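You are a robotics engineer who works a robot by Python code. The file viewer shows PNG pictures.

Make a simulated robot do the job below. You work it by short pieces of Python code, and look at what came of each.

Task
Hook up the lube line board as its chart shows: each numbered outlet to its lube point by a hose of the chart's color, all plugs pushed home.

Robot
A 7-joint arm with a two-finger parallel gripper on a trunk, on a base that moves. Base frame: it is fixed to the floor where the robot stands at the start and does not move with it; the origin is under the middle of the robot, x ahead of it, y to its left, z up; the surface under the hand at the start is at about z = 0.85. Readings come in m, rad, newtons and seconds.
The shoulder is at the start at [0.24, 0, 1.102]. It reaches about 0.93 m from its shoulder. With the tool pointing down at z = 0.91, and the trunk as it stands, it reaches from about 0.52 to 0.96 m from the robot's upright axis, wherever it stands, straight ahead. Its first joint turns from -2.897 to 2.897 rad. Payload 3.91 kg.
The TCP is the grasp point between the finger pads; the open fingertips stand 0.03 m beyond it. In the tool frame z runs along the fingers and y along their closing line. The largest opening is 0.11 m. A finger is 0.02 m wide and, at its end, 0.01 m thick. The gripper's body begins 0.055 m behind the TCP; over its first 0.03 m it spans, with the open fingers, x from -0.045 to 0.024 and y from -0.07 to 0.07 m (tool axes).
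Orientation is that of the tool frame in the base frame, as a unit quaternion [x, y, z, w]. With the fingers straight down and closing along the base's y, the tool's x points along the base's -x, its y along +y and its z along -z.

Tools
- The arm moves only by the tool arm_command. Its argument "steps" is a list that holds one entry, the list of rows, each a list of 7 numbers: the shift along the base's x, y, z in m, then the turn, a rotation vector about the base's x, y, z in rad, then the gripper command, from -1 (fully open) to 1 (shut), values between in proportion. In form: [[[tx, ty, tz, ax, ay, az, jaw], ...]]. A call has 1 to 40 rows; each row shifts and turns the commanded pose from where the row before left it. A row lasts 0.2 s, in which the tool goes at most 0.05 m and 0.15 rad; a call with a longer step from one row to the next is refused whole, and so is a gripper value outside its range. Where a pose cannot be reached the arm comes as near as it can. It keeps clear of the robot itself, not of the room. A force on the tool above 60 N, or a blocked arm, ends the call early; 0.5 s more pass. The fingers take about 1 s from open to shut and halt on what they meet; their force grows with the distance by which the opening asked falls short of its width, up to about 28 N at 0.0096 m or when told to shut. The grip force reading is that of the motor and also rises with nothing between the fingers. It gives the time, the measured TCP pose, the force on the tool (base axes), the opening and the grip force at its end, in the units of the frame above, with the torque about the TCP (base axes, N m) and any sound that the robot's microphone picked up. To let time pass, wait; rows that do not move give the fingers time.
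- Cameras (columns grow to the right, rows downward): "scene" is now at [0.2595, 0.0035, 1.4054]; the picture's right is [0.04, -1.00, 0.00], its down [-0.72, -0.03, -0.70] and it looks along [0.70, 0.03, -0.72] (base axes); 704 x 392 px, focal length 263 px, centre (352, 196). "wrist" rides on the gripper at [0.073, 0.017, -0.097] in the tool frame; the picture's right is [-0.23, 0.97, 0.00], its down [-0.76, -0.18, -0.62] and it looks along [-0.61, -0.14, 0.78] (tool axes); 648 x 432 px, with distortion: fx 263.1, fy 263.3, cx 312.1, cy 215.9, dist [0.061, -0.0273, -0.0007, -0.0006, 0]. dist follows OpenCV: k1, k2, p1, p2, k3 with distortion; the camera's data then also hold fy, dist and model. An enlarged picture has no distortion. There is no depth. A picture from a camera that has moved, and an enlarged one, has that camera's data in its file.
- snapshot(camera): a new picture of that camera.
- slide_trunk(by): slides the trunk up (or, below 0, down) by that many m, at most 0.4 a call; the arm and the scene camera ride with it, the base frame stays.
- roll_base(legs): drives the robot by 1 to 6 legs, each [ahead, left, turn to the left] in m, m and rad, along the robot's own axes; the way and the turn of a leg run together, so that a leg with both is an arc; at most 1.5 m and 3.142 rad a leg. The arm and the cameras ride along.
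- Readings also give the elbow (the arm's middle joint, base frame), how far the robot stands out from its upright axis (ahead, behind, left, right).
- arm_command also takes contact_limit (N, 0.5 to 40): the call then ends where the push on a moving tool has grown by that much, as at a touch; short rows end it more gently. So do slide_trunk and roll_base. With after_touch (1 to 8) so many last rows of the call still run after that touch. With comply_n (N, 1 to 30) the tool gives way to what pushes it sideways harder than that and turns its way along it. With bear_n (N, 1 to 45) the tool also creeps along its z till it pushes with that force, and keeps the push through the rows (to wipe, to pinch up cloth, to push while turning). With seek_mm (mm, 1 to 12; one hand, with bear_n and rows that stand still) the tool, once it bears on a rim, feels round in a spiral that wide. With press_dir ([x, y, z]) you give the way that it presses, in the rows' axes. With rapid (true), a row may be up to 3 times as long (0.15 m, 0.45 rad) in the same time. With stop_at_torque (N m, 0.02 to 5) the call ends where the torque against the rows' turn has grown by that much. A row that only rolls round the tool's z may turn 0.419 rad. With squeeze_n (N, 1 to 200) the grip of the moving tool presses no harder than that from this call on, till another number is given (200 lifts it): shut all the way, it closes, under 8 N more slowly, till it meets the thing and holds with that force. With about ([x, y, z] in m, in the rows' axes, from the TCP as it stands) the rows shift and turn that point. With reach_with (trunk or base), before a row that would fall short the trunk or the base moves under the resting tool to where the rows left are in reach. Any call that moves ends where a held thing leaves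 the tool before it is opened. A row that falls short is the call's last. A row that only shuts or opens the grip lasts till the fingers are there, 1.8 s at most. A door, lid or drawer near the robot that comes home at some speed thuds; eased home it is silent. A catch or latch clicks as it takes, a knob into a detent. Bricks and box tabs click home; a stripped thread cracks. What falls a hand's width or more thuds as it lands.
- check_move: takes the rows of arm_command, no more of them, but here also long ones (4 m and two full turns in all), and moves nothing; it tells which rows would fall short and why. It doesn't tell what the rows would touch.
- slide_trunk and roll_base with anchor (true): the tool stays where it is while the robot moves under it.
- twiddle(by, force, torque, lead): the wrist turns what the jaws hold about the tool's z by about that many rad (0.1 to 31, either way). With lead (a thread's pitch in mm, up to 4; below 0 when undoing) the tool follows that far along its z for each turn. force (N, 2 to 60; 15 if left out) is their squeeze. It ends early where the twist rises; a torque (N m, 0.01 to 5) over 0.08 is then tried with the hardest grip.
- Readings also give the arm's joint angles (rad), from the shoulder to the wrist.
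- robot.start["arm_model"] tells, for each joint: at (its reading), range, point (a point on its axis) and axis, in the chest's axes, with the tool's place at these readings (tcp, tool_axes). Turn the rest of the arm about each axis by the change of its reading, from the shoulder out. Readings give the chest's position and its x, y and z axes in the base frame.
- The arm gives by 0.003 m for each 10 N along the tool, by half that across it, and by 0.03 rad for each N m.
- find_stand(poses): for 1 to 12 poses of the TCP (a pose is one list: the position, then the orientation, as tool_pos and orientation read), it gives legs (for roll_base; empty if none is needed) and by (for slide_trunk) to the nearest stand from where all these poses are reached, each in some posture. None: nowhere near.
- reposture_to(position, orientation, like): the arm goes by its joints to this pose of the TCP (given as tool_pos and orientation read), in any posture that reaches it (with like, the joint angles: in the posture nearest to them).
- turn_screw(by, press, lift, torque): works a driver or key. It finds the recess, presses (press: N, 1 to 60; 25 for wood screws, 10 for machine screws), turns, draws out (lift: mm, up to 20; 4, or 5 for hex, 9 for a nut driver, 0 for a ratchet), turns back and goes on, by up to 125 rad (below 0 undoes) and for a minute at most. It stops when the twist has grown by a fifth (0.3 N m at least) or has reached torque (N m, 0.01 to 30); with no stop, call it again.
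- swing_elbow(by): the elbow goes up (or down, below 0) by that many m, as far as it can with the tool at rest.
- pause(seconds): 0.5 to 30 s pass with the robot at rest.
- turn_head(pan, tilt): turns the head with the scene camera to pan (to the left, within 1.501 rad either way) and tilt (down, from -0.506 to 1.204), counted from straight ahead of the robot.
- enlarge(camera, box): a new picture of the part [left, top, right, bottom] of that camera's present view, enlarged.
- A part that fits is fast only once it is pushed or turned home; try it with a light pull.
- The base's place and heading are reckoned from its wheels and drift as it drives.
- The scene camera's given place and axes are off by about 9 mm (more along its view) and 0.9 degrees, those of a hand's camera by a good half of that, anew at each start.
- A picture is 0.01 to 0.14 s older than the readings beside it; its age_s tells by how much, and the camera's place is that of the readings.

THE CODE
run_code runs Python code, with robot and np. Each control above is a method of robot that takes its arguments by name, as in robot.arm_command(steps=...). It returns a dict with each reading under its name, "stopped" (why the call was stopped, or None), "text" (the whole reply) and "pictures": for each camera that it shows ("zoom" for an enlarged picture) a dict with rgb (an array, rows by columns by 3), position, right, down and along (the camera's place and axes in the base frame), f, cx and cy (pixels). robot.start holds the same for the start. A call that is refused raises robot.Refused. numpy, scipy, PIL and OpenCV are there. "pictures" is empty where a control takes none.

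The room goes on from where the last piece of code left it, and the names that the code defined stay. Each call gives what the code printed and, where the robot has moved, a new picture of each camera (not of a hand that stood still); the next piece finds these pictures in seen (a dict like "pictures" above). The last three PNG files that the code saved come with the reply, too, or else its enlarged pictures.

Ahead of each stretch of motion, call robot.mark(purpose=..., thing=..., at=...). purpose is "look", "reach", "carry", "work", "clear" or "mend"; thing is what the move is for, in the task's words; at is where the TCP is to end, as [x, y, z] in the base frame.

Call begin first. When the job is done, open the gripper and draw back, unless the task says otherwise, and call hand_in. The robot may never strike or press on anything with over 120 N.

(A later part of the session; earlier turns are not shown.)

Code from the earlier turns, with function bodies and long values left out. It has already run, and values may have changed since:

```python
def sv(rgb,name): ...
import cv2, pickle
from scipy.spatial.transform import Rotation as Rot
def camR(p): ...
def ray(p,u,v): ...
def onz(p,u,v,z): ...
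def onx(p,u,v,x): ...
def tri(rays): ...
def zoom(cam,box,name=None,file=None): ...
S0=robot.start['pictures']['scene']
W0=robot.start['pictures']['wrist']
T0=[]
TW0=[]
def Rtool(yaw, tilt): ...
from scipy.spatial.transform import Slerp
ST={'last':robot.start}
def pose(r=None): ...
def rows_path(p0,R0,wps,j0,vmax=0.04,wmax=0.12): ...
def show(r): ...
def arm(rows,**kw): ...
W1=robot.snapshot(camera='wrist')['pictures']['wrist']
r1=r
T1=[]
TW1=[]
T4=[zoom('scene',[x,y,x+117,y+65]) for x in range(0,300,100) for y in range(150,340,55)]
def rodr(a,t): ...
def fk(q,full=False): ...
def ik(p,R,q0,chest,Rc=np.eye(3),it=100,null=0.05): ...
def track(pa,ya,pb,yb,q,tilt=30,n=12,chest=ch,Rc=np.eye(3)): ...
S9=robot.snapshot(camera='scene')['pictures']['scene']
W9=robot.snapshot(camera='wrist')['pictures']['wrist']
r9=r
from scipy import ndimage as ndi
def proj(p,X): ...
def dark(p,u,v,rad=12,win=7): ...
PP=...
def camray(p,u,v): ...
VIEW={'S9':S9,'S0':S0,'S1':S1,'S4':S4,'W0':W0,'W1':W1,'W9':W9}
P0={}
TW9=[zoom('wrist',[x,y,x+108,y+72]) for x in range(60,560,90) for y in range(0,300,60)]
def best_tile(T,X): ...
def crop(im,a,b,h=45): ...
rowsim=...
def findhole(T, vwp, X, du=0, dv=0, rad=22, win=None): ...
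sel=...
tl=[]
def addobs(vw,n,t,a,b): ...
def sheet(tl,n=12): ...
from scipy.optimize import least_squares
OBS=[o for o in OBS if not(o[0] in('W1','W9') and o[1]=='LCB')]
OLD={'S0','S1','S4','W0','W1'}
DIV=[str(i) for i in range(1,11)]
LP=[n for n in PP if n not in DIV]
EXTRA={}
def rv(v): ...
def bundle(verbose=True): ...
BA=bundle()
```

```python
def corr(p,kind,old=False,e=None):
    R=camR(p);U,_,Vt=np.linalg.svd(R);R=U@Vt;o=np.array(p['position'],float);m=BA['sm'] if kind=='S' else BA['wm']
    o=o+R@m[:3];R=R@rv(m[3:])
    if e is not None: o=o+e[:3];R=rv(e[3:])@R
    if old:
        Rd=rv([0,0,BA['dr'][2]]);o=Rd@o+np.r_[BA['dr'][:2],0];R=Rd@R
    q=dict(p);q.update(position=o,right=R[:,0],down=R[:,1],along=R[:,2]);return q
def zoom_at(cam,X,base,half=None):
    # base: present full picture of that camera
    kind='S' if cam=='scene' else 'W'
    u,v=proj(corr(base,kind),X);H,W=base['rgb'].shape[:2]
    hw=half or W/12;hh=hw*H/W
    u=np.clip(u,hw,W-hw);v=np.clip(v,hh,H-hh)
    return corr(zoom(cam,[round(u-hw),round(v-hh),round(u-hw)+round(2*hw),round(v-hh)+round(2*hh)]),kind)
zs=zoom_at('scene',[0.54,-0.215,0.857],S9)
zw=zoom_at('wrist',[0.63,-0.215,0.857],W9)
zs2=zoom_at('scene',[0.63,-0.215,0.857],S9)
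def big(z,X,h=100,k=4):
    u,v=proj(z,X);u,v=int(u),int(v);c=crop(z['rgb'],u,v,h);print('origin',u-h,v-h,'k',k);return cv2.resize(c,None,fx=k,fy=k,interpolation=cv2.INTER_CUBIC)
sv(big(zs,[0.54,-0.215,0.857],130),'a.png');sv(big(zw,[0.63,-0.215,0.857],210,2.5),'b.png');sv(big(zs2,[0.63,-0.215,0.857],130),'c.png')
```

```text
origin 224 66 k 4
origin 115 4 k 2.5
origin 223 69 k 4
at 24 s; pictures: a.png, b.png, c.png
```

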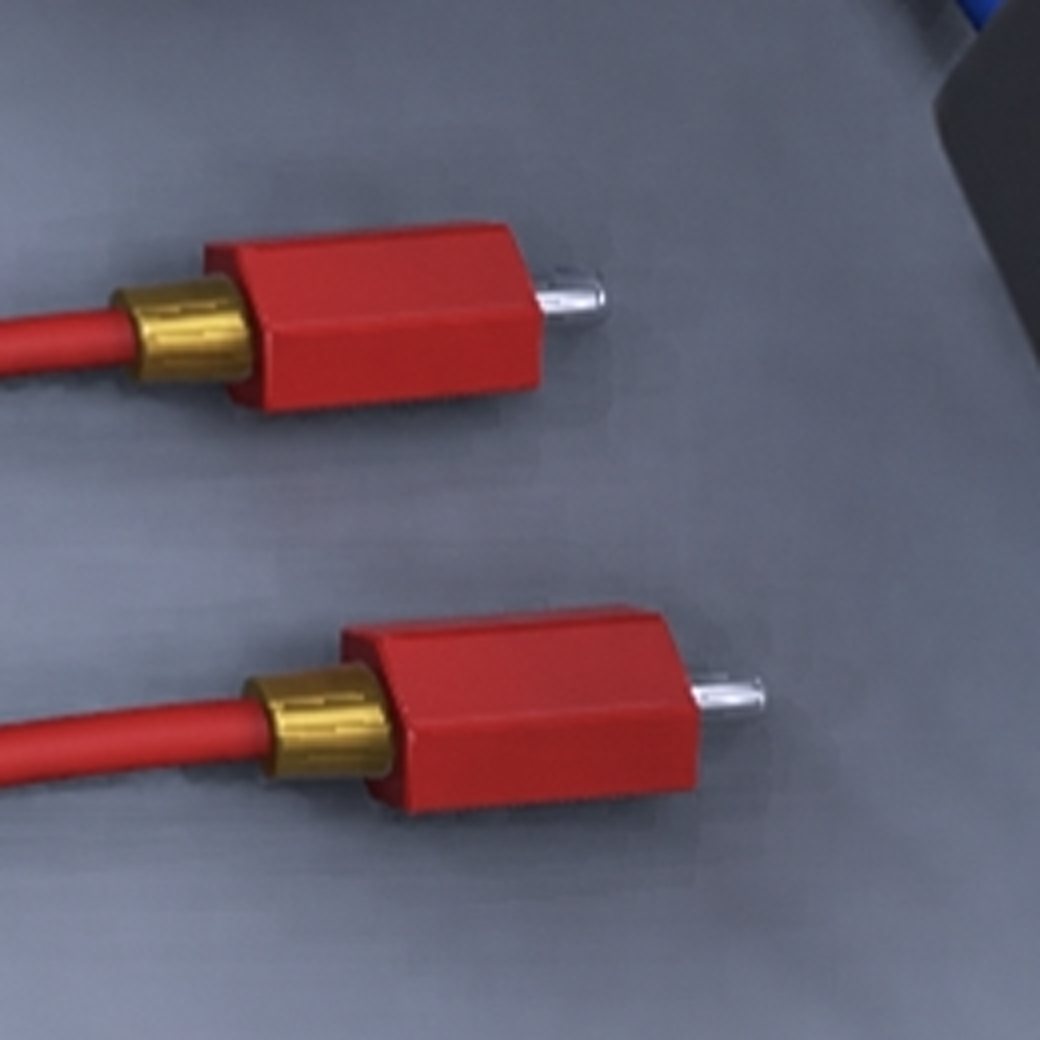

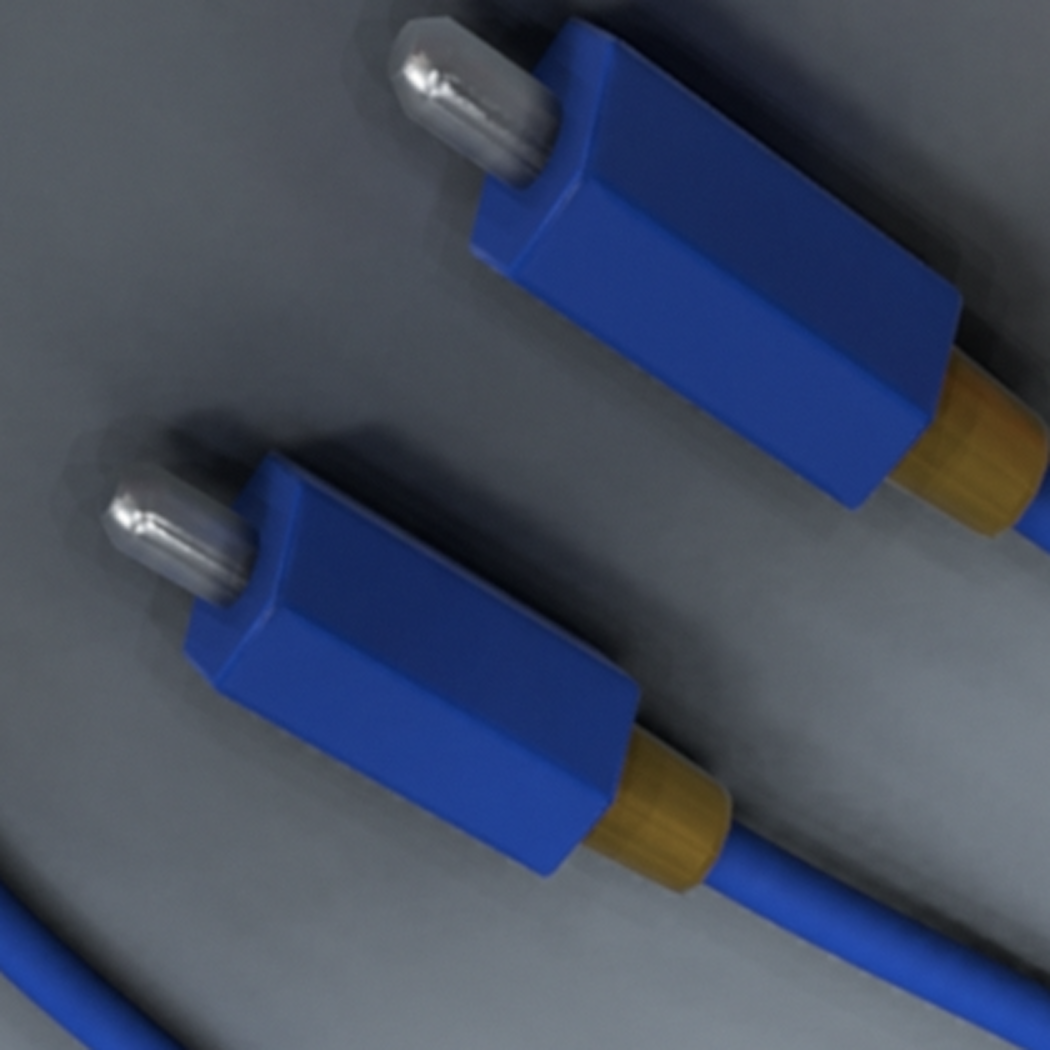

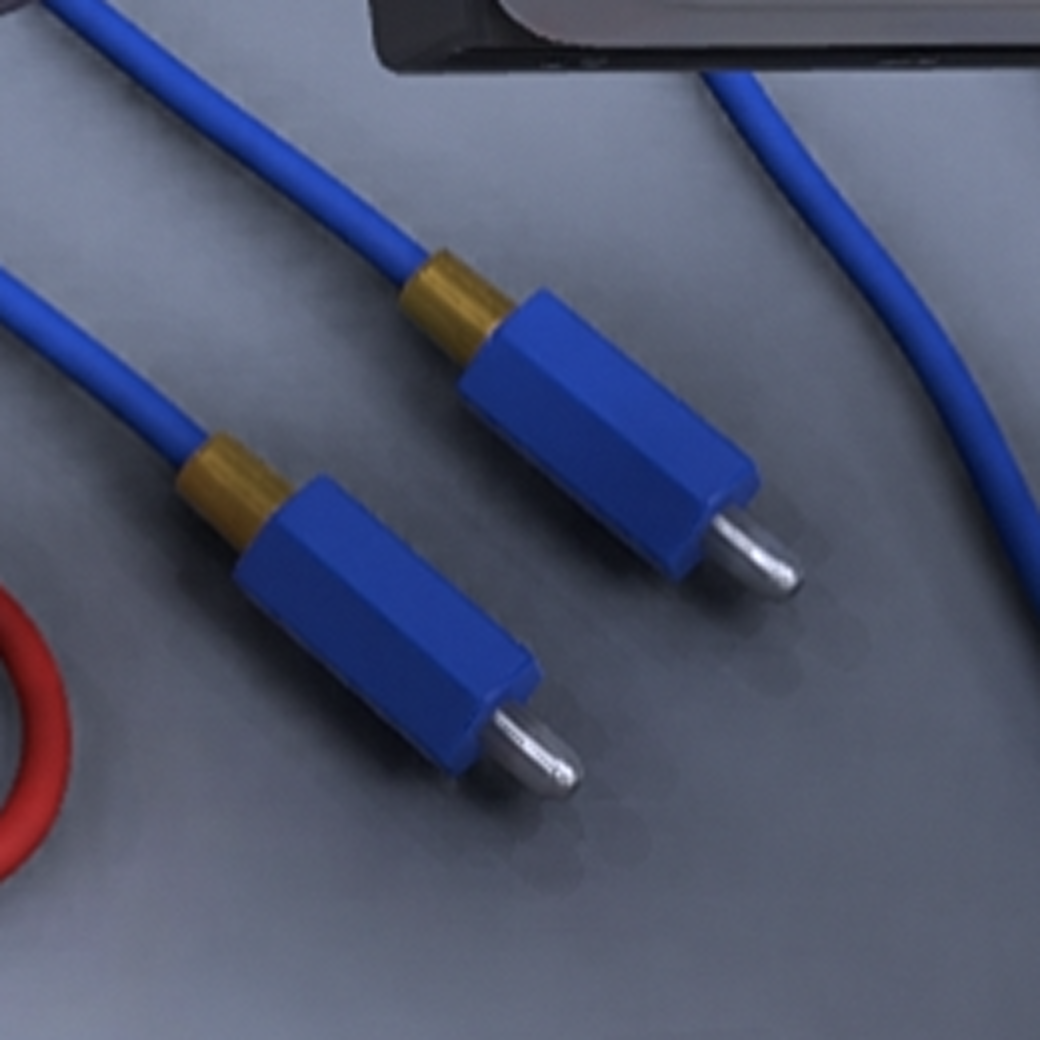

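```python
def rb(u,v): return ray(zw,115+u/2.5,4+v/2.5)
def rc(u,v): return ray(zs2,223+u/4,69+v/4)
pts={}
for n,(b,c) in {'mid_f':((585,178),(487,705)),'mid_r':((932,420),(280,512)),'far_r':((855,508),(325,476)),'far_f':((512,275),(527,645)),'near_r':((962,296),(235,575)),'near_f':((612,38),(448,765)),'tip':((400,45),(572,790)),'fer':((1025,488),(200,455)),
 'mid_f2':((277,610),(705,507)),'mid_r2':((615,797),(497,328)),'far_r2':((548,877),(545,290)),'near_r2':((640,688),(460,387)),'tip2':((112,497),(795,590))}.items():
    X,e=tri([rb(*b),rc(*c)]);pts[n]=X;print(n,X,np.round(e,4))
for a,b in [('mid_f','mid_r'),('mid_r','far_r'),('mid_r','near_r'),('far_r','near_r'),('tip','fer'),('mid_f2','mid_r2'),('mid_r2','far_r2'),('mid_r2','near_r2')]: print(a,b,np.linalg.norm(pts[a]-pts[b]).round(4))
```

```text
mid_f [ 0.6047 -0.203   0.8647] [0.0005 0.0005]
mid_r [ 0.6248 -0.1877  0.8647] [0.0009 0.0009]
far_r [ 0.6305 -0.1939  0.8627] [0.0006 0.0006]
far_f [ 0.6141 -0.2105  0.8586] [0.0011 0.0011]
near_r [ 0.6231 -0.1846  0.8566] [0.0006 0.0006]
near_f [ 0.6021 -0.2001  0.8579] [0.0007 0.0007]
tip [ 0.6011 -0.2124  0.8553] [0.0007 0.0007]
fer [ 0.6358 -0.1836  0.8579] [0.0006 0.0006]
mid_f2 [ 0.6292 -0.2318  0.8605] [0.0003 0.0003]
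mid_r2 [ 0.6486 -0.2158  0.8612] [0.0008 0.0008]
far_r2 [ 0.6538 -0.2222  0.8607] [0.0005 0.0005]
near_r2 [ 0.6456 -0.2126  0.8554] [0.0007 0.0007]
tip2 [ 0.6235 -0.2404  0.8547] [0.0005 0.0005]
mid_f mid_r 0.0253
mid_r far_r 0.0087
mid_r near_r 0.0088
far_r near_r 0.0134
tip fer 0.0451
mid_f2 mid_r2 0.0252
mid_r2 far_r2 0.0083
mid_r2 near_r2 0.0073
at 24 s; pictures: none, as the robot has not moved
```

```python
from scipy.spatial import ConvexHull
DIM={'L':0.026,'R':0.0081,'fl':0.011,'fr':0.0045,'pl':0.010,'pr':0.0027}
def plugR(yaw,pitch,roll): return Rot.from_euler('ZYX',[yaw,-pitch,roll]).as_matrix()
def plug_parts(D=None):
    D=D or DIM;a=np.arange(6)*np.pi/3;h=D['L']/2
    body=np.r_[np.c_[np.full(6,h-0.0003),D['R']*np.cos(a),D['R']*np.sin(a)],np.c_[np.full(6,-h+0.0003),D['R']*np.cos(a),D['R']*np.sin(a)],
               np.c_[np.full(6,h),0.93*D['R']*np.cos(a),0.93*D['R']*np.sin(a)],np.c_[np.full(6,-h),0.93*D['R']*np.cos(a),0.93*D['R']*np.sin(a)]]
    b=np.arange(16)*np.pi/8
    fer=np.r_[np.c_[np.full(16,-h),D['fr']*np.cos(b),D['fr']*np.sin(b)],np.c_[np.full(16,-h-D['fl']),D['fr']*np.cos(b),D['fr']*np.sin(b)]]
    pin=np.r_[np.c_[np.full(16,h),D['pr']*np.cos(b),D['pr']*np.sin(b)],np.c_[np.full(16,h+D['pl']-0.002),D['pr']*np.cos(b),D['pr']*np.sin(b)],np.c_[np.full(16,h+D['pl']),0.4*D['pr']*np.cos(b),0.4*D['pr']*np.sin(b)]]
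    return body,fer,pin
def hull(z,V,x):
    uv=proj(z,V@plugR(*x[3:6]).T+x[:3])-0.5;return uv[ConvexHull(uv).vertices]
def sdist(poly,P):
    e=np.roll(poly,-1,0)-poly;l=np.linalg.norm(e,axis=1);ok=l>1e-6;n=np.c_[e[:,1],-e[:,0]][ok]/l[ok,None]
    return ((P[:,None,:]-poly[ok][None])*n[None]).sum(2).max(1)
def colorness(rgb,col):
    f=ndi.gaussian_filter(rgb.astype(float),(0.8,0.8,0));r,g,b=f[...,0],f[...,1],f[...,2]
    if col=='Y': return (np.minimum(r,g*1.25)-b)/(r+b+20)*1.5
    if col=='R': return (r-np.maximum(g,b))/(r+g+20)*1.7
    if col=='B': return ((b-r)/(r+b+20)-0.1)*2.1
def edge_pts(z,C,x,D,rng):
    body,fer,pin=plug_parts(D);out=[];hs=[hull(z,V,x) for V in(body,fer,pin)]
    H,W=C.shape;poly=hs[0];ts=np.arange(-rng,rng+0.01,0.5)
    for i in range(len(poly)):
        a,b=poly[i],poly[(i+1)%len(poly)];l=np.linalg.norm(b-a)
        if l<5: continue
        n=np.array([b[1]-a[1],a[0]-b[0]])/l
        for s in np.linspace(0.1,0.9,max(2,int(l/3))):
            p=a+(b-a)*s
            if min(sdist(hs[1],(p+2*n)[None])[0],sdist(hs[2],(p+2*n)[None])[0])<1.5: continue
            q=p+ts[:,None]*n
            if q.min()<4 or q[:,0].max()>W-5 or q[:,1].max()>H-5: continue
            f=lambda d: ndi.map_coordinates(C,((q+d*n)[:,1],(q+d*n)[:,0]),order=1)
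            vi,vo=f(-3),f(3);g=(f(-1)-f(1))*(vi>0.5)*(vo<0.35)*(1-0.5*np.abs(ts)/rng)
            k=np.argmax(g)
            if g[k]>0.08 and 0<k<len(ts)-1:
                if z.get('ok') is not None and not z['ok'](q[k]+3*n): continue
                out.append(q[k])
    return np.array(out).reshape(-1,2)
def fit_plug(zs_,col,x0,sig=(1,1,0.002,1,0.05,1),D=None,fitD=False,rngs=(14,8,5,3,3),multi=True):
    D=dict(D or DIM);Cs=[colorness(z['rgb'],col) for z in zs_];best=None
    for r0 in ([0,0.35,0.7] if multi else [0]):
        x=np.array(x0,float);x[5]+=r0;xp=x.copy();Dk=dict(D)
        for rng in rngs:
            sc=[z['f']/((x[:3]-z['position'])@z['along']) for z in zs_]
            E=[edge_pts(z,C,x,Dk,max(3,rng*s/2500)) for z,C,s in zip(zs_,Cs,sc)]
            def res(y):
                Dy=dict(Dk)
                if fitD: Dy['L'],Dy['R']=y[6],y[7]
                body=plug_parts(Dy)[0]
                return np.concatenate([sdist(hull(z,body,y),e)/s/0.0003 for z,e,s in zip(zs_,E,sc) if len(e)]+[3*(y[:6]-xp)/np.array(sig)])
            s=least_squares(res,np.r_[x,Dk['L'],Dk['R']] if fitD else x,loss='soft_l1',x_scale=[1e-3]*3+[0.05]*3+[1e-3]*2*fitD,max_nfev=30)
            x=s.x[:6]
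            if fitD: Dk['L'],Dk['R']=s.x[6:8]
        ne=sum(len(e) for e in E);c=(s.cost+10)/max(ne,1)
        if best is None or c<best[0]: best=(c,x.copy(),Dk,E,ne)
    best[1][5]=(best[1][5]+np.pi/6)%(np.pi/3)-np.pi/6
    return best
def draw_plug(z,x,E=None,D=None,h=None,size=420):
    s=z['f']/((x[:3]-z['position'])@z['along']);h=int(h or min(195,s*0.032));u,v=proj(z,x[:3]);u,v=int(np.clip(u,0,z['rgb'].shape[1])),int(np.clip(v,0,z['rgb'].shape[0]))
    k=size/(2*h);im=cv2.resize(crop(z['rgb'],u,v,h),(size,size),interpolation=cv2.INTER_CUBIC)
    tf=lambda P:((np.asarray(P)-[u-h,v-h]+0.5)*k-0.5)
    for V in plug_parts(D): cv2.polylines(im,[np.round(tf(hull(z,V,x))*16).astype(np.int32)],True,(0,255,0),1,cv2.LINE_AA,4)
    if E is not None:
        for p in tf(E): cv2.circle(im,(int(round(p[0])),int(round(p[1]))),1,(255,255,255),-1)
    return im
ims=[]
for x0 in ([0.617,-0.199,0.857,np.radians(-141),0,0],[0.640,-0.227,0.857,np.radians(-140),0,0]):
    c,x,D,E,ne=fit_plug([zw,zs2],'B',x0,sig=(1,1,1,1,1,1),fitD=True);print(c,ne,x[:3],np.degrees(x[3:]),D)
    ims+=[draw_plug(zw,x,E[0],D),draw_plug(zs2,x,E[1],D)]
sv(sheet(ims,2),'a.png')
```

```text
0.0727709989795626 186 [ 0.6075 -0.1962  0.8702] [-143.2757    1.8681    0.9998] {'L': np.float64(0.024623577681914872), 'R': np.float64(0.007625022958868497), 'fl': 0.011, 'fr': 0.0045, 'pl': 0.01, 'pr': 0.0027}
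0.4701205624895985 173 [ 0.6391 -0.2262  0.8564] [-137.1846   -7.4399    5.605 ] {'L': np.float64(0.026379422396428303), 'R': np.float64(0.008049610956941894), 'fl': 0.011, 'fr': 0.0045, 'pl': 0.01, 'pr': 0.0027}
at 24 s; pictures: a.png
```

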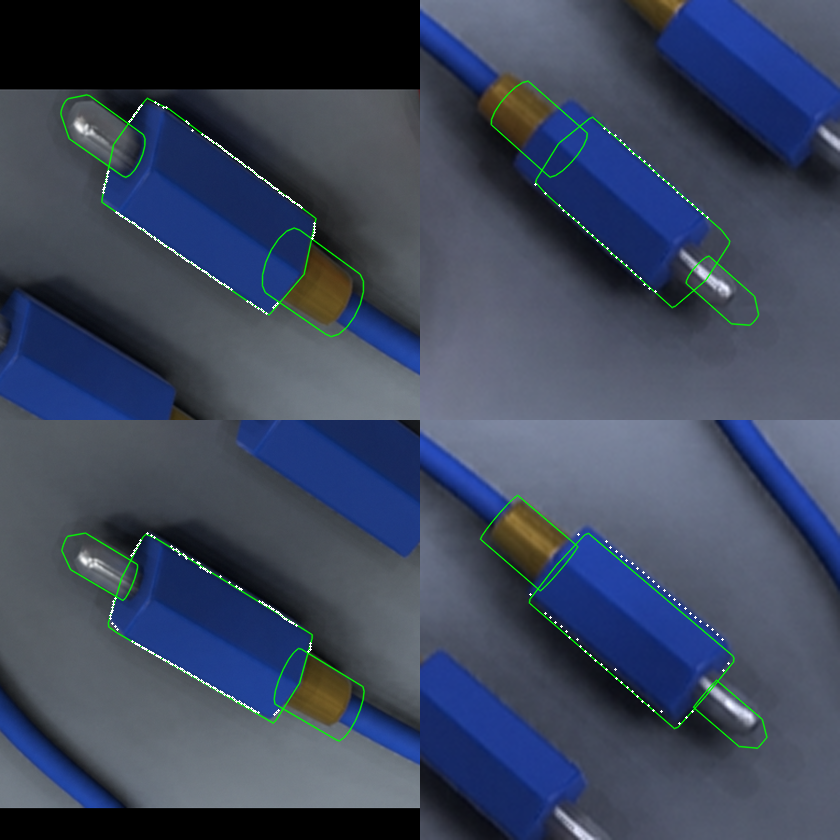

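```python
DIM.update(R=0.00808,L=0.026,fl=0.010,fr=0.0042,pl=0.010,pr=0.0028)
for k,(vw,z) in enumerate([('W9',zw),('S9',zs2)]):
    e=BA['v'][vw];R=rv(e[3:])@camR(z);z.update(position=z['position']+e[:3],right=R[:,0],down=R[:,1],along=R[:,2])
for x0 in ([0.617,-0.199,0.857,np.radians(-141),0,0],[0.640,-0.227,0.857,np.radians(-140),0,0]):
    for z in (zw,zs2):
        c,x,D,E,ne=fit_plug([z],'B',x0,sig=(1,1,1e-5,1,.02,.02),fitD=True,multi=False,rngs=(20,14,8,5,3));print(round(c,2),ne,x[:3],np.degrees(x[3:]),round(D['L'],4),round(D['R'],5))
def scene_plug(col,uv_c,uv_tip,base,z0=0.857):
    b=corr(base,'S');c=onz(b,*uv_c,z0);t=onz(b,*uv_tip,z0);yaw=np.arctan2(t[1]-c[1],t[0]-c[0])
    z=zoom_at('scene',c,base)
    cc,x,D,E,ne=fit_plug([z],col,[*c,yaw,0,0],sig=(1,1,1e-4,1,.02,.02),multi=False,rngs=(24,16,10,5,3))
    return x,draw_plug(z,x,E[0],size=240),cc
PL={};ims=[]
for n,(c,t) in {'Y1a':((346,218.5),(353,219)),'Y1b':((343,236.5),(350,238)),'Y2a':((225,273),(218,277)),'Y2b':((230.5,280.5),(223,284.5)),'Y3a':((238,300),(230,301)),'Y3b':((233,324),(224,327)),'B1a':((239,245),(237,240)),'B1b':((254.5,241),(251,237)),'R1a':((319,255),(313,252)),'R1b':((313,265),(307,262.5)),'R2a':((451,313),(459,312)),'R2b':((457,329.5),(465,329)),'B2a':((448,281),(454,286)),'B2b':((440,289),(447,295))}.items():
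    x,im,cc=scene_plug(n[0],c,t,S9);PL[n]=x;cv2.putText(im,n,(2,14),0,0.5,(255,255,255));ims.append(im);print(n,x[:3],np.degrees(x[3:]).round(1),round(cc,2))
sv(sheet(ims,5),'a.png')
```

```text
0.08 142 [ 0.6176 -0.1983  0.857 ] [-142.2383    0.0141    0.0011] 0.026 0.00814
0.19 54 [ 0.6182 -0.199   0.857 ] [-141.5205   -0.0064    0.0031] 0.0264 0.00775
0.13 119 [ 0.6393 -0.2262  0.857 ] [-141.8939   -0.0004    0.0251] 0.0262 0.00777
0.21 51 [ 0.6399 -0.2267  0.857 ] [-141.5648   -0.0004   -0.0038] 0.0263 0.00777
Y1a [0.8484 0.0243 0.857 ] [-93.9   0.    0.2] 0.41
Y1b [0.7817 0.0336 0.857 ] [-107.4   -0.     0.4] 0.37
Y2a [0.6551 0.3218 0.857 ] [132.2   0.1  -0.9] 0.29
Y2b [0.6336 0.2987 0.857 ] [128.2  -0.   -0.1] 0.22
Y3a [0.5833 0.2616 0.857 ] [103.4  -0.    0.1] 0.23
Y3b [0.5311 0.2557 0.857 ] [110.6  -0.    1.1] 0.23
B1a [0.7415 0.3157 0.857 ] [36.1 -0.2  0. ] 0.36
B1b [0.7581 0.2763 0.857 ] [41.  -0.5  0. ] 0.43
R1a [0.7151 0.0957 0.857 ] [69.9 -0.  -0. ] 0.24
R1b [0.6819 0.1073 0.857 ] [69.9 -0.   0. ] 0.21
R2a [ 0.5585 -0.2069  0.857 ] [-84.6  -0.   -0.6] 0.27
R2b [ 0.5237 -0.21    0.857 ] [-85.5  -0.   -1. ] 0.26
B2a [ 0.6402 -0.2263  0.857 ] [-141.9    0.     2.2] 0.34
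B2b [ 0.6185 -0.1987  0.857 ] [-141.4    0.     0.8] 0.25
at 24 s; pictures: a.png
```

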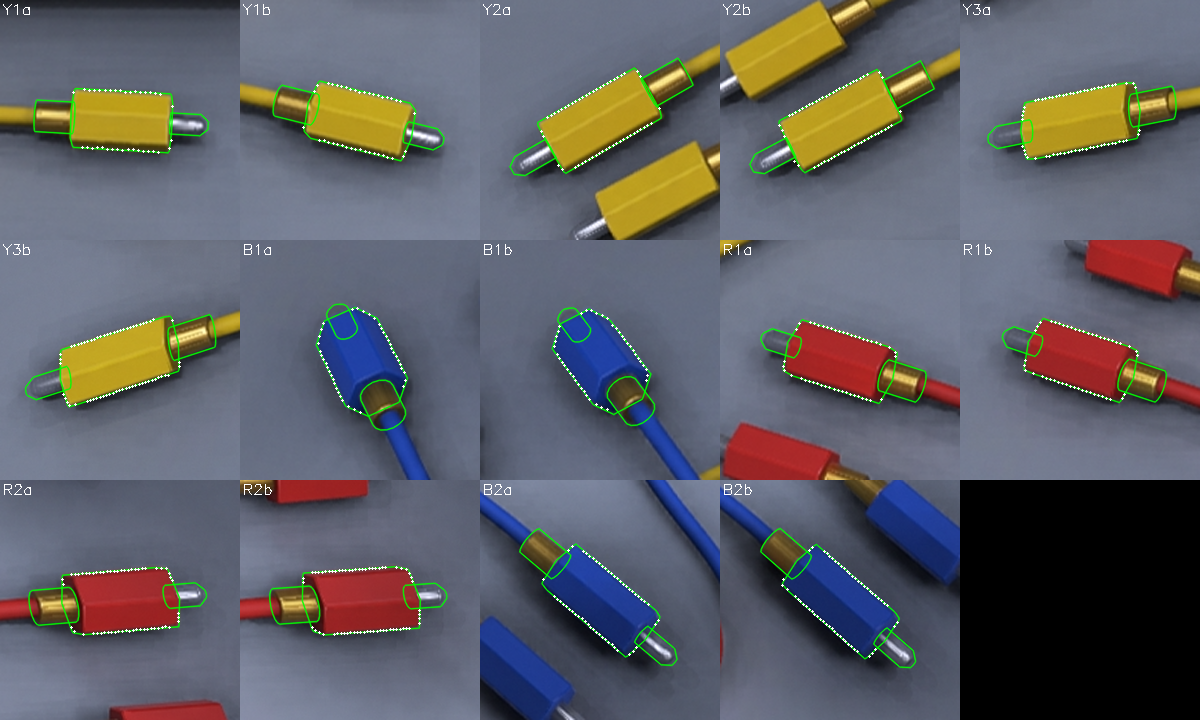

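```python
def to_tool(z,r):
    p,R=pose(r);Rc=R.T@camR(z);q=dict(z);q.update(position=R.T@(z['position']-p),right=Rc[:,0],down=Rc[:,1],along=Rc[:,2]);return q
def box_edges(lo,hi):
    c=np.array([[x,y,z] for x in(lo[0],hi[0]) for y in(lo[1],hi[1]) for z in(lo[2],hi[2])])
    return [(c[i],c[j]) for i in range(8) for j in range(i) if (np.abs(c[i]-c[j])>1e-9).sum()==1]
def draw_edges(z,edges,k=2,im=None,col=(0,255,0)):
    if im is None: im=cv2.resize(z['rgb'],None,fx=k,fy=k,interpolation=cv2.INTER_CUBIC)
    for a,b in edges:
        P=np.linspace(a,b,12);P=P[((P-z['position'])@z['along'])>0.01]
        if len(P)>1: cv2.polylines(im,[np.round((proj(z,P)*k-0.5)*16).astype(np.int32)],False,col,1,cv2.LINE_AA,4)
    return im
G=box_edges([-0.045,-0.062,-0.085],[0.024,0.062,-0.055])+box_edges([-0.01,0.055,-0.03],[0.01,0.065,0.03])+box_edges([-0.01,-0.065,-0.03],[0.01,-0.055,0.03])
zt=to_tool(corr(zoom('wrist',[0,0,648,432]),'W'),r9);print(zt['position'],zt['f'])
sv(draw_edges(zt,G),'a.png')
s0t=to_tool(corr(S0,'S'),robot.start);im=draw_edges(s0t,G,k=5);sv(im[:900,1150:2350],'b.png')
z=to_tool(corr(zoom('scene',[405,200,565,330]),'S'),r9);sv(draw_edges(z,G),'c.png')
```

```text
[ 0.0764  0.0165 -0.0952] 263.0
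at 24 s; pictures: a.png, b.png, c.png
```

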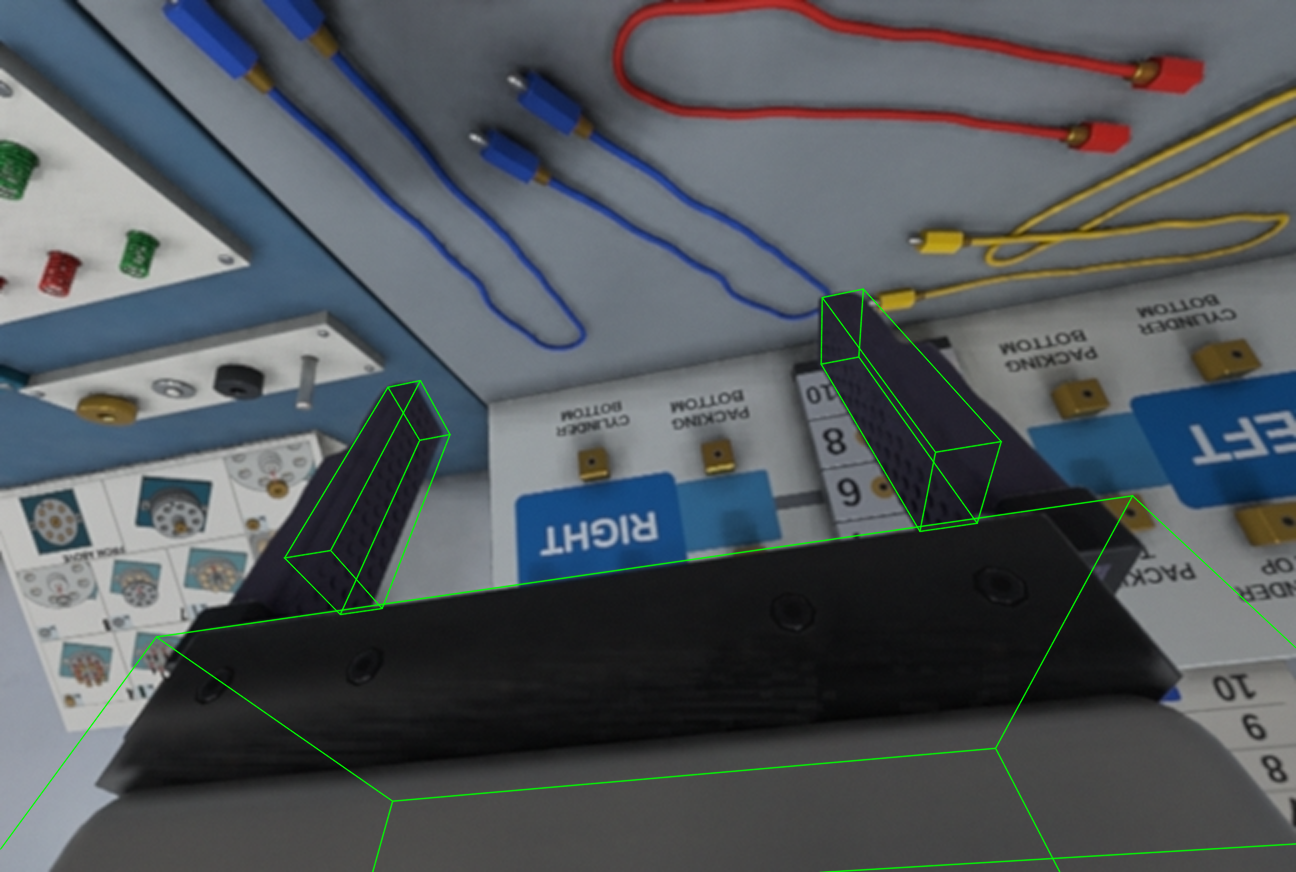

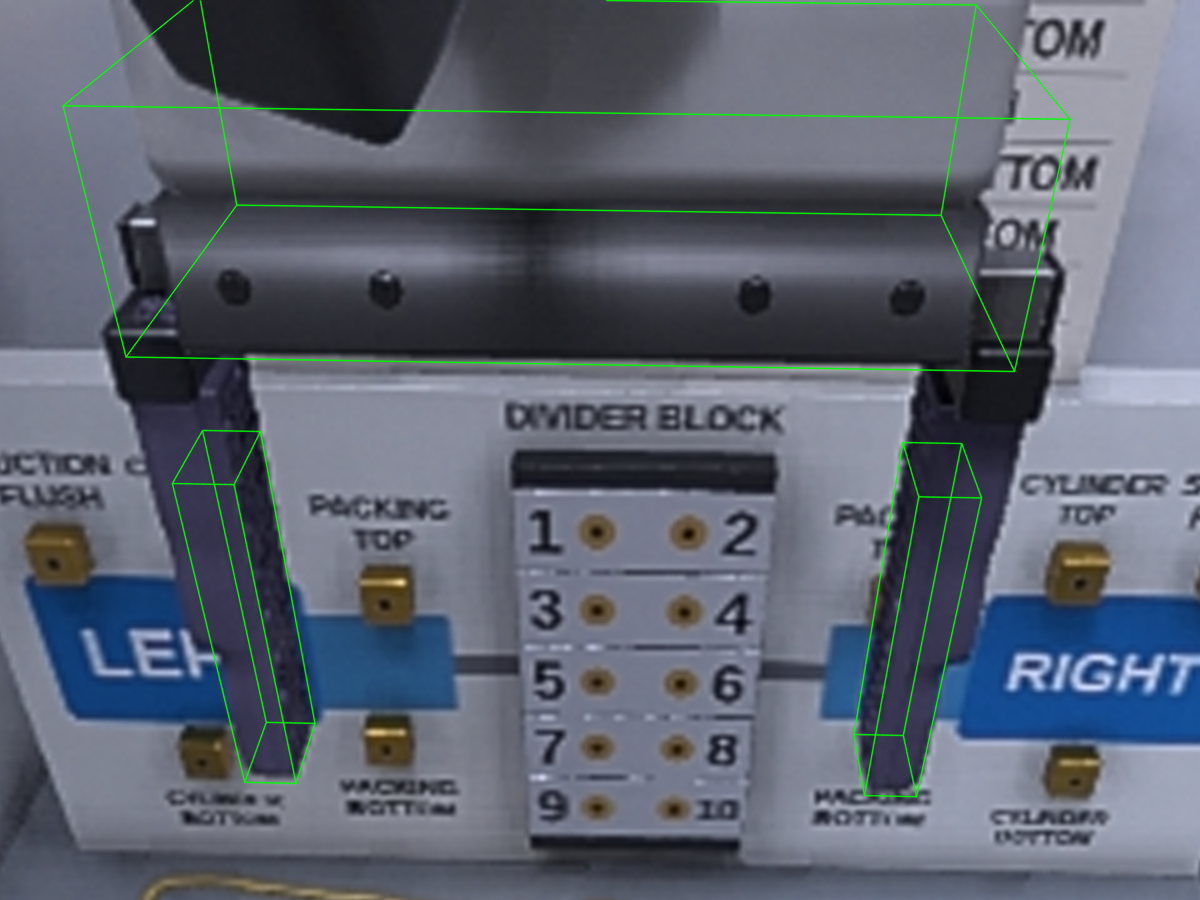

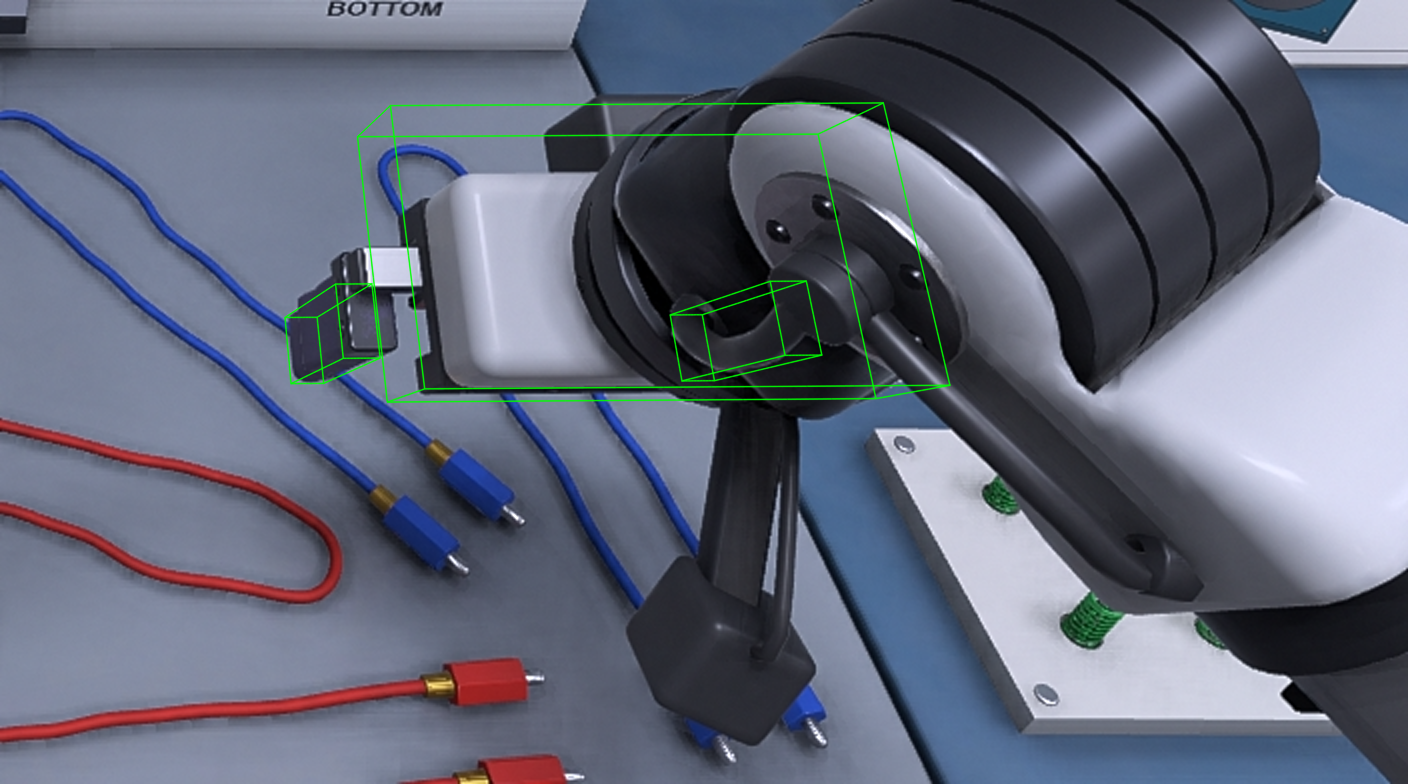

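```python
for r_,w_ in [(robot.start,W0),(r1,W1),(r9,W9)]:
    t=to_tool(w_,r_);print(t['position'],t['right'],t['down'],t['along'])
def jaw(w): return float(np.clip(1-2*w/0.11,-1,1))
def Rgrip(yaw,mode='A',tilt=None):
    if mode=='A': return Rtool(yaw,np.radians(tilt or 30))
    return Rtool(yaw,np.radians(tilt or 40))@np.diag([-1,-1,1.])
TZ=0.850
def grasp_pose(c,yaw,mode='A',tilt=None,clear=0.001,back=0.0):
    t=np.radians(tilt or (30 if mode=='A' else 40));R=Rgrip(yaw,mode,tilt)
    T=np.array([c[0]-back*np.cos(yaw),c[1]-back*np.sin(yaw),TZ+clear+0.01*np.sin(t)])
    return T-0.03*R[:,2],R
def flow(wps,vmax=0.042,wmax=0.14,smooth=2,ease=True,start=None):
    """flowing rows through waypoints (p,R,jaw[,speed factor]) from the present pose; corners rounded"""
    p0,R0=start or pose();P=[np.array(p0)];Rs=[R0];J=[ST['jaw']];T=[0]
    for w in wps:
        p,R,j=w[:3];k=w[3] if len(w)>3 else 1
        a=np.linalg.norm(Rot.from_matrix(R@Rs[-1].T).as_rotvec())
        T.append(T[-1]+max(np.linalg.norm(np.array(p)-P[-1])/vmax/k,a/wmax,0.3));P.append(np.array(p,float));Rs.append(R);J.append(j)
    P=np.array(P);T=np.array(T);sl=Slerp(T,Rot.from_matrix(np.array(Rs)))
    n=int(np.ceil(T[-1]+smooth));out=[]
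    tt=np.linspace(0,T[-1]+smooth,n+1);ps=[];qs=[];js=[]
    for t in tt:
        u=np.clip(t-np.linspace(0,smooth,9),0,T[-1]) if smooth else np.array([t])
        ps.append([np.interp(u,T,P[:,i]).mean() for i in range(3)]);qs.append(sl(u).mean());js.append(np.interp(u,T,J).mean())
    ps=np.array(ps)
    return [[*map(float,ps[i+1]-ps[i]),*map(float,(qs[i+1]*qs[i].inv()).as_rotvec()),float(np.clip(js[i+1],-1,1))] for i in range(n)]
def hand_pts(w):
    o=[]
    for lo,hi in [([-0.024,-0.057,-0.125],[0.024,0.057,-0.055]),([-0.045,-0.028,-0.11],[-0.024,0.028,-0.055]),([-0.012,-w/2-0.016,-0.055],[0.012,w/2+0.016,0.005]),([-0.01,-w/2-0.01,0.005],[0.01,w/2+0.01,0.03]),([-0.05,-0.06,-0.26],[0.05,0.06,-0.125])]:
        for a,b in box_edges(lo,hi): o+=list(np.linspace(a,b,6))
    c=np.array([0.075,0.017,-0.096]);Rc=np.array([[-0.23,0.97,0],[-0.76,-0.18,-0.62],[-0.61,-0.14,0.78]]).T
    for a,b in box_edges([-0.018,-0.018,-0.036],[0.018,0.018,0.0]): o+=list(np.linspace(c+Rc@a,c+Rc@b,3))
    return np.array(o)
PORT=dict(BA['P'])
OBST={'board':([0.906,-0.36,0.85],[0.95,0.38,1.16]),'chart':([0.91,-0.24,1.15],[0.95,0.26,1.46]),'block':([0.886,-0.056,0.87],[0.91,0.073,1.13]),'wall':([-1,0.41,0],[2,1,2]),'table':([0.47,-1,0.8],[1.2,0.41,0.85])}
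for n in LP: OBST['fit'+n]=(PORT[n]-[0,0.014,0.014],PORT[n]+[0.022,0.014,0.014])
def clearance(rows,start=None,n=4):
    p,R=start or pose();best={}
    for i,r_ in enumerate(rows):
        p=p+r_[:3];R=rv(r_[3:6])@R;X=hand_pts((1-r_[6])*0.055 if r_[6]<0.71 else 0.016)@R.T+p
        for k,(lo,hi) in OBST.items():
            dd=np.maximum(np.array(lo)-X,X-np.array(hi));d=np.where(dd.max(1)>0,np.linalg.norm(np.clip(dd,0,None),axis=1),dd.max(1)).min()
            if k not in best or d<best[k][0]: best[k]=(round(float(d),4),i)
    return sorted(best.items(),key=lambda a:a[1][0])[:n]
psi=np.radians(-66);lat=np.array([np.sin(psi),-np.cos(psi),0])  # to the tool's right, away from the board
gp,gR=grasp_pose(PL['Y1a'][:3]+0.016*lat,psi)
hov=gp+[-0.022,0,0.05]
rows=flow([(hov+[-0.04,-0.02,0.03],gR,jaw(0.064)),(hov,gR,jaw(0.064),0.6)])
print(gp,len(rows),clearance(rows),robot.check_move(steps=[rows])['text'])
ST2=flow([(gp+[0,0,0.022],gR,jaw(0.064)),(gp,gR,jaw(0.064))],start=(hov,gR));print(clearance([r_[:6]+[jaw(0.064)] for r_ in ST2],(hov,gR)))
```

```text
[ 0.0717  0.017  -0.0952] [-0.228   0.9736 -0.0001] [-0.7601 -0.178  -0.6249] [-0.6084 -0.1424  0.7808]
[ 0.0738  0.0163 -0.0971] [-0.2268  0.9738 -0.0047] [-0.7608 -0.1803 -0.6234] [-0.608  -0.1379  0.7819]
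[ 0.0743  0.0161 -0.0951] [-0.2301  0.9732  0.0001] [-0.7614 -0.1799 -0.6229] [-0.6062 -0.1434  0.7824]
[0.8277 0.0315 0.882 ] 13 [('block', (0.031, 12)), ('board', (0.051, 12)), ('table', (0.051, 12)), ('fitLPT', (0.0527, 12))] every row is in reach
[('table', (0.001, 3)), ('block', (0.009, 3)), ('board', (0.029, 3)), ('fitLPT', (0.038, 3))]
at 24 s; pictures: scene, wrist
```

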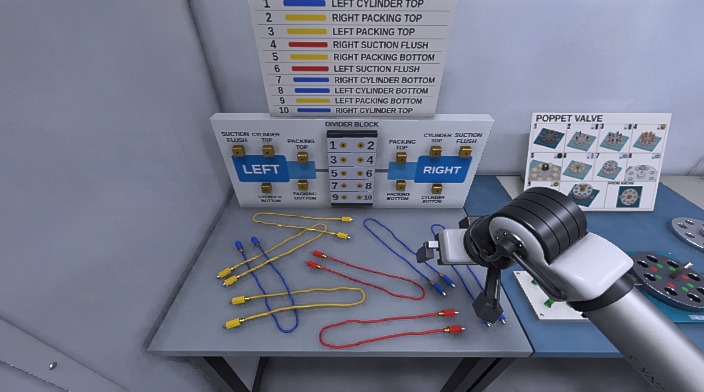

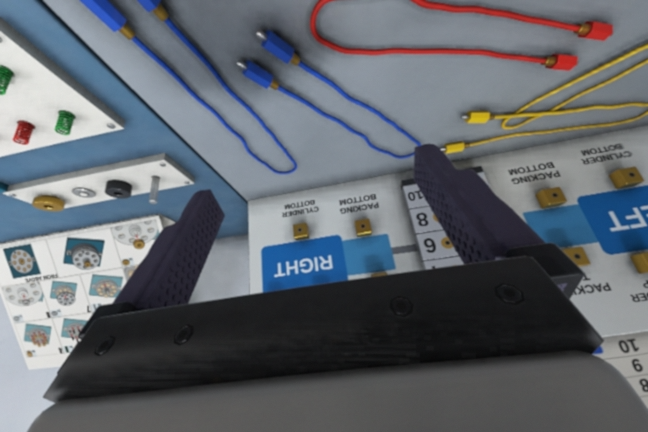

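```python
HIST=[]
def snap():
    global Wn,Sn
    Wn=robot.snapshot(camera='wrist')['pictures']['wrist'];Sn=robot.snapshot(camera='scene')['pictures']['scene']
    r=ST['last'];HIST.append((r,{k:v for k,v in Wn.items() if k!='rgb'}))
    p,R=fk(np.array(r['joint angles']));Rc=np.array(r['chest axes']).T
    t=to_tool(Wn,r);print('cam in tool',t['position'],'fk',Rc@p+r['chest position'],'read',r['tool_pos'])
robot.mark(purpose='reach',thing='first plug of the yellow hose for outlet 9',at=list(map(float,gp)))
r=arm(rows);show(r);print('aim',hov);snap()
z=zoom_at('wrist',PL['Y1a'][:3],Wn)
c,x,D,E,ne=fit_plug([z],'Y',PL['Y1a'],sig=(1,1,1e-4,1,.02,.02),multi=False,rngs=(14,8,5,3));print(c,ne,x[:3],np.degrees(x[3:]))
sv(draw_plug(z,x,E[0],size=600),'a.png')
```

```text
{'stopped': None, 'time': 27.3, 'tool_pos': [0.8065, 0.0314, 0.932], 'orientation': [0.527, 0.81, -0.14, 0.216], 'contact_force': [0.7, -0.2, 0.2], 'moment': [0.0, -0.01, 0.0], 'width': 0.064, 'grip_force': 0.1, 'joint angles': [0.613, 1.749, -1.71, 1.66, -1.827, 1.726, -0.948], 'elbow': [0.553, -0.165, 1.1595]}
{"joints allow a turn about the tool's z of": [4.014, -2.094]}
aim [0.8057 0.0315 0.932 ]
cam in tool [ 0.0736  0.0148 -0.0949] fk [0.8041 0.0307 0.9323] read [0.8065, 0.0314, 0.932]
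0.08214810921087144 213 [0.8454 0.0233 0.857 ] [-92.8198  -0.9912   0.1559]
at 27 s; pictures: scene, wrist, a.png
```

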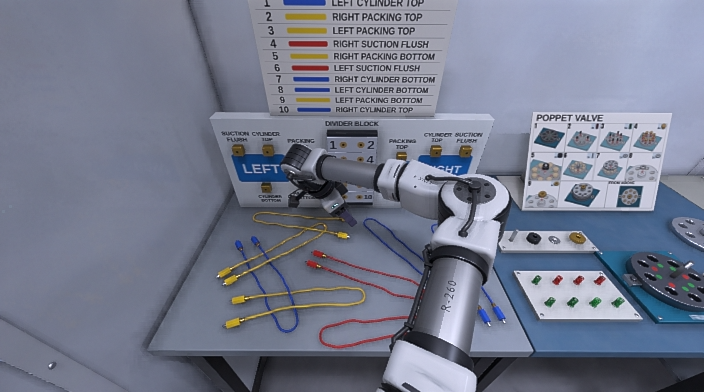

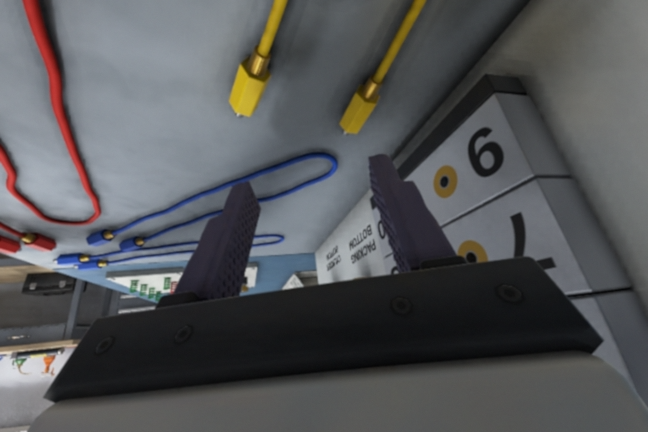

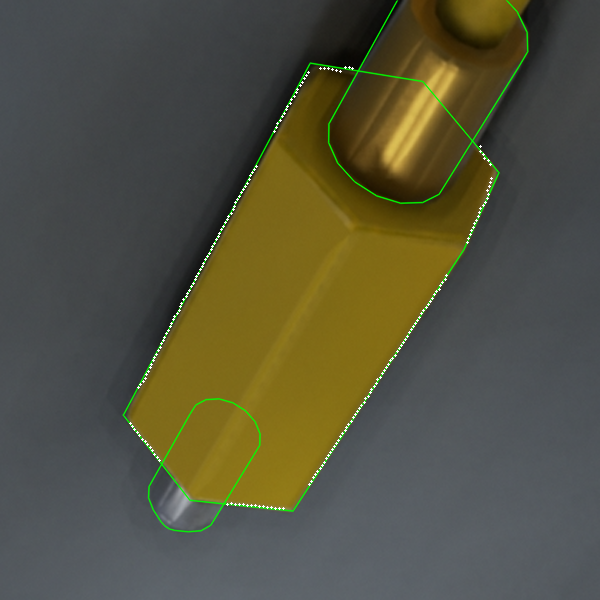

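```python
ims=[]
for n in ('Y1a','Y1b'):
    z=zoom_at('wrist',PL[n][:3],Wn)
    for sz in (1e-4,1):
        c,x,D,E,ne=fit_plug([z],'Y',PL[n],sig=(1,1,sz,1,.02,.02),multi=False,rngs=(14,8,5,3));print(n,round(c,3),ne,x[:3],np.degrees(x[3:]),'scene',PL[n][:3])
    ims.append(draw_plug(z,x,E[0],size=500))
def ring(z,X,ring_r=0.0035,dbg=None):
    """hole centre: black disc fitted in the board plane; returns (y,z) on plane x=X[0], radius and pixel"""
    g=np.arange(-0.011,0.011,0.0001);yy,zz=np.meshgrid(g,g);P=np.c_[np.full(yy.size,X[0]),X[1]-yy.ravel(),X[2]-zz.ravel()]
    uv=proj(z,P)-0.5;im=cv2.remap(z['rgb'],uv[:,0].reshape(yy.shape).astype(np.float32),uv[:,1].reshape(yy.shape).astype(np.float32),cv2.INTER_LINEAR,borderValue=(128,128,128))
    f=ndi.gaussian_filter(im.astype(float),(1,1,0));br=(f[...,0]-f[...,2])/(f[...,0]+f[...,2]+10)
    hole=br<0.2;lab,n=ndi.label(ndi.binary_opening(hole,iterations=3));best=None
    for k in range(1,n+1):
        m=lab==k;a=m.sum()
        if a<1500 or a>7000 or m[0].any() or m[-1].any() or m[:,0].any() or m[:,-1].any(): continue
        c=np.array(ndi.center_of_mass(m));d=np.linalg.norm(c-110)
        if best is None or d<best[0]: best=(d,c,a)
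    if dbg is not None:
        if best is not None: cv2.circle(im,(int(best[1][1]),int(best[1][0])),int(np.sqrt(best[2]/np.pi)),(0,255,0),1)
        cv2.drawMarker(im,(110,110),(255,0,0),0,10);dbg.append(im)
    if best is None: return None,None
    c=best[1];return np.array([X[0],X[1]-(g[0]+c[1]*1e-4),X[2]-(g[0]+c[0]*1e-4)]),np.sqrt(best[2]/np.pi)*1e-4
z=zoom_at('wrist',PORT['9'],Wn);dbg=[];print(ring(z,PORT['9'],dbg=dbg),PORT['9'])
zs_=zoom_at('scene',PORT['1'],Sn);print(ring(zs_,PORT['1'],dbg=dbg),PORT['1'])
sv(np.hstack(ims),'a.png');sv(np.hstack(dbg),'b.png');sv(z['rgb'],'c.png')
```

```text
Y1a 0.08 213 [0.8454 0.0234 0.857 ] [-92.9711  -0.7824   0.1819] scene [0.8484 0.0243 0.857 ]
Y1a 0.068 213 [0.846  0.0222 0.8558] [-93.4298  -0.0744  -0.4223] scene [0.8484 0.0243 0.857 ]
Y1b 0.131 246 [0.7787 0.0316 0.857 ] [-105.5357   -2.7802   -2.206 ] scene [0.7817 0.0336 0.857 ]
Y1b 0.063 244 [0.7788 0.0295 0.8546] [-106.2607   -0.0144    0.3034] scene [0.7817 0.0336 0.857 ]
(array([0.8859, 0.0288, 0.9106]), np.float64(0.003990619451385342)) [0.8859 0.0313 0.9125]
(array([0.8859, 0.0319, 1.0883]), np.float64(0.004112396412427285)) [0.8859 0.0313 1.0883]
at 27 s; pictures: a.png, b.png, c.png
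```

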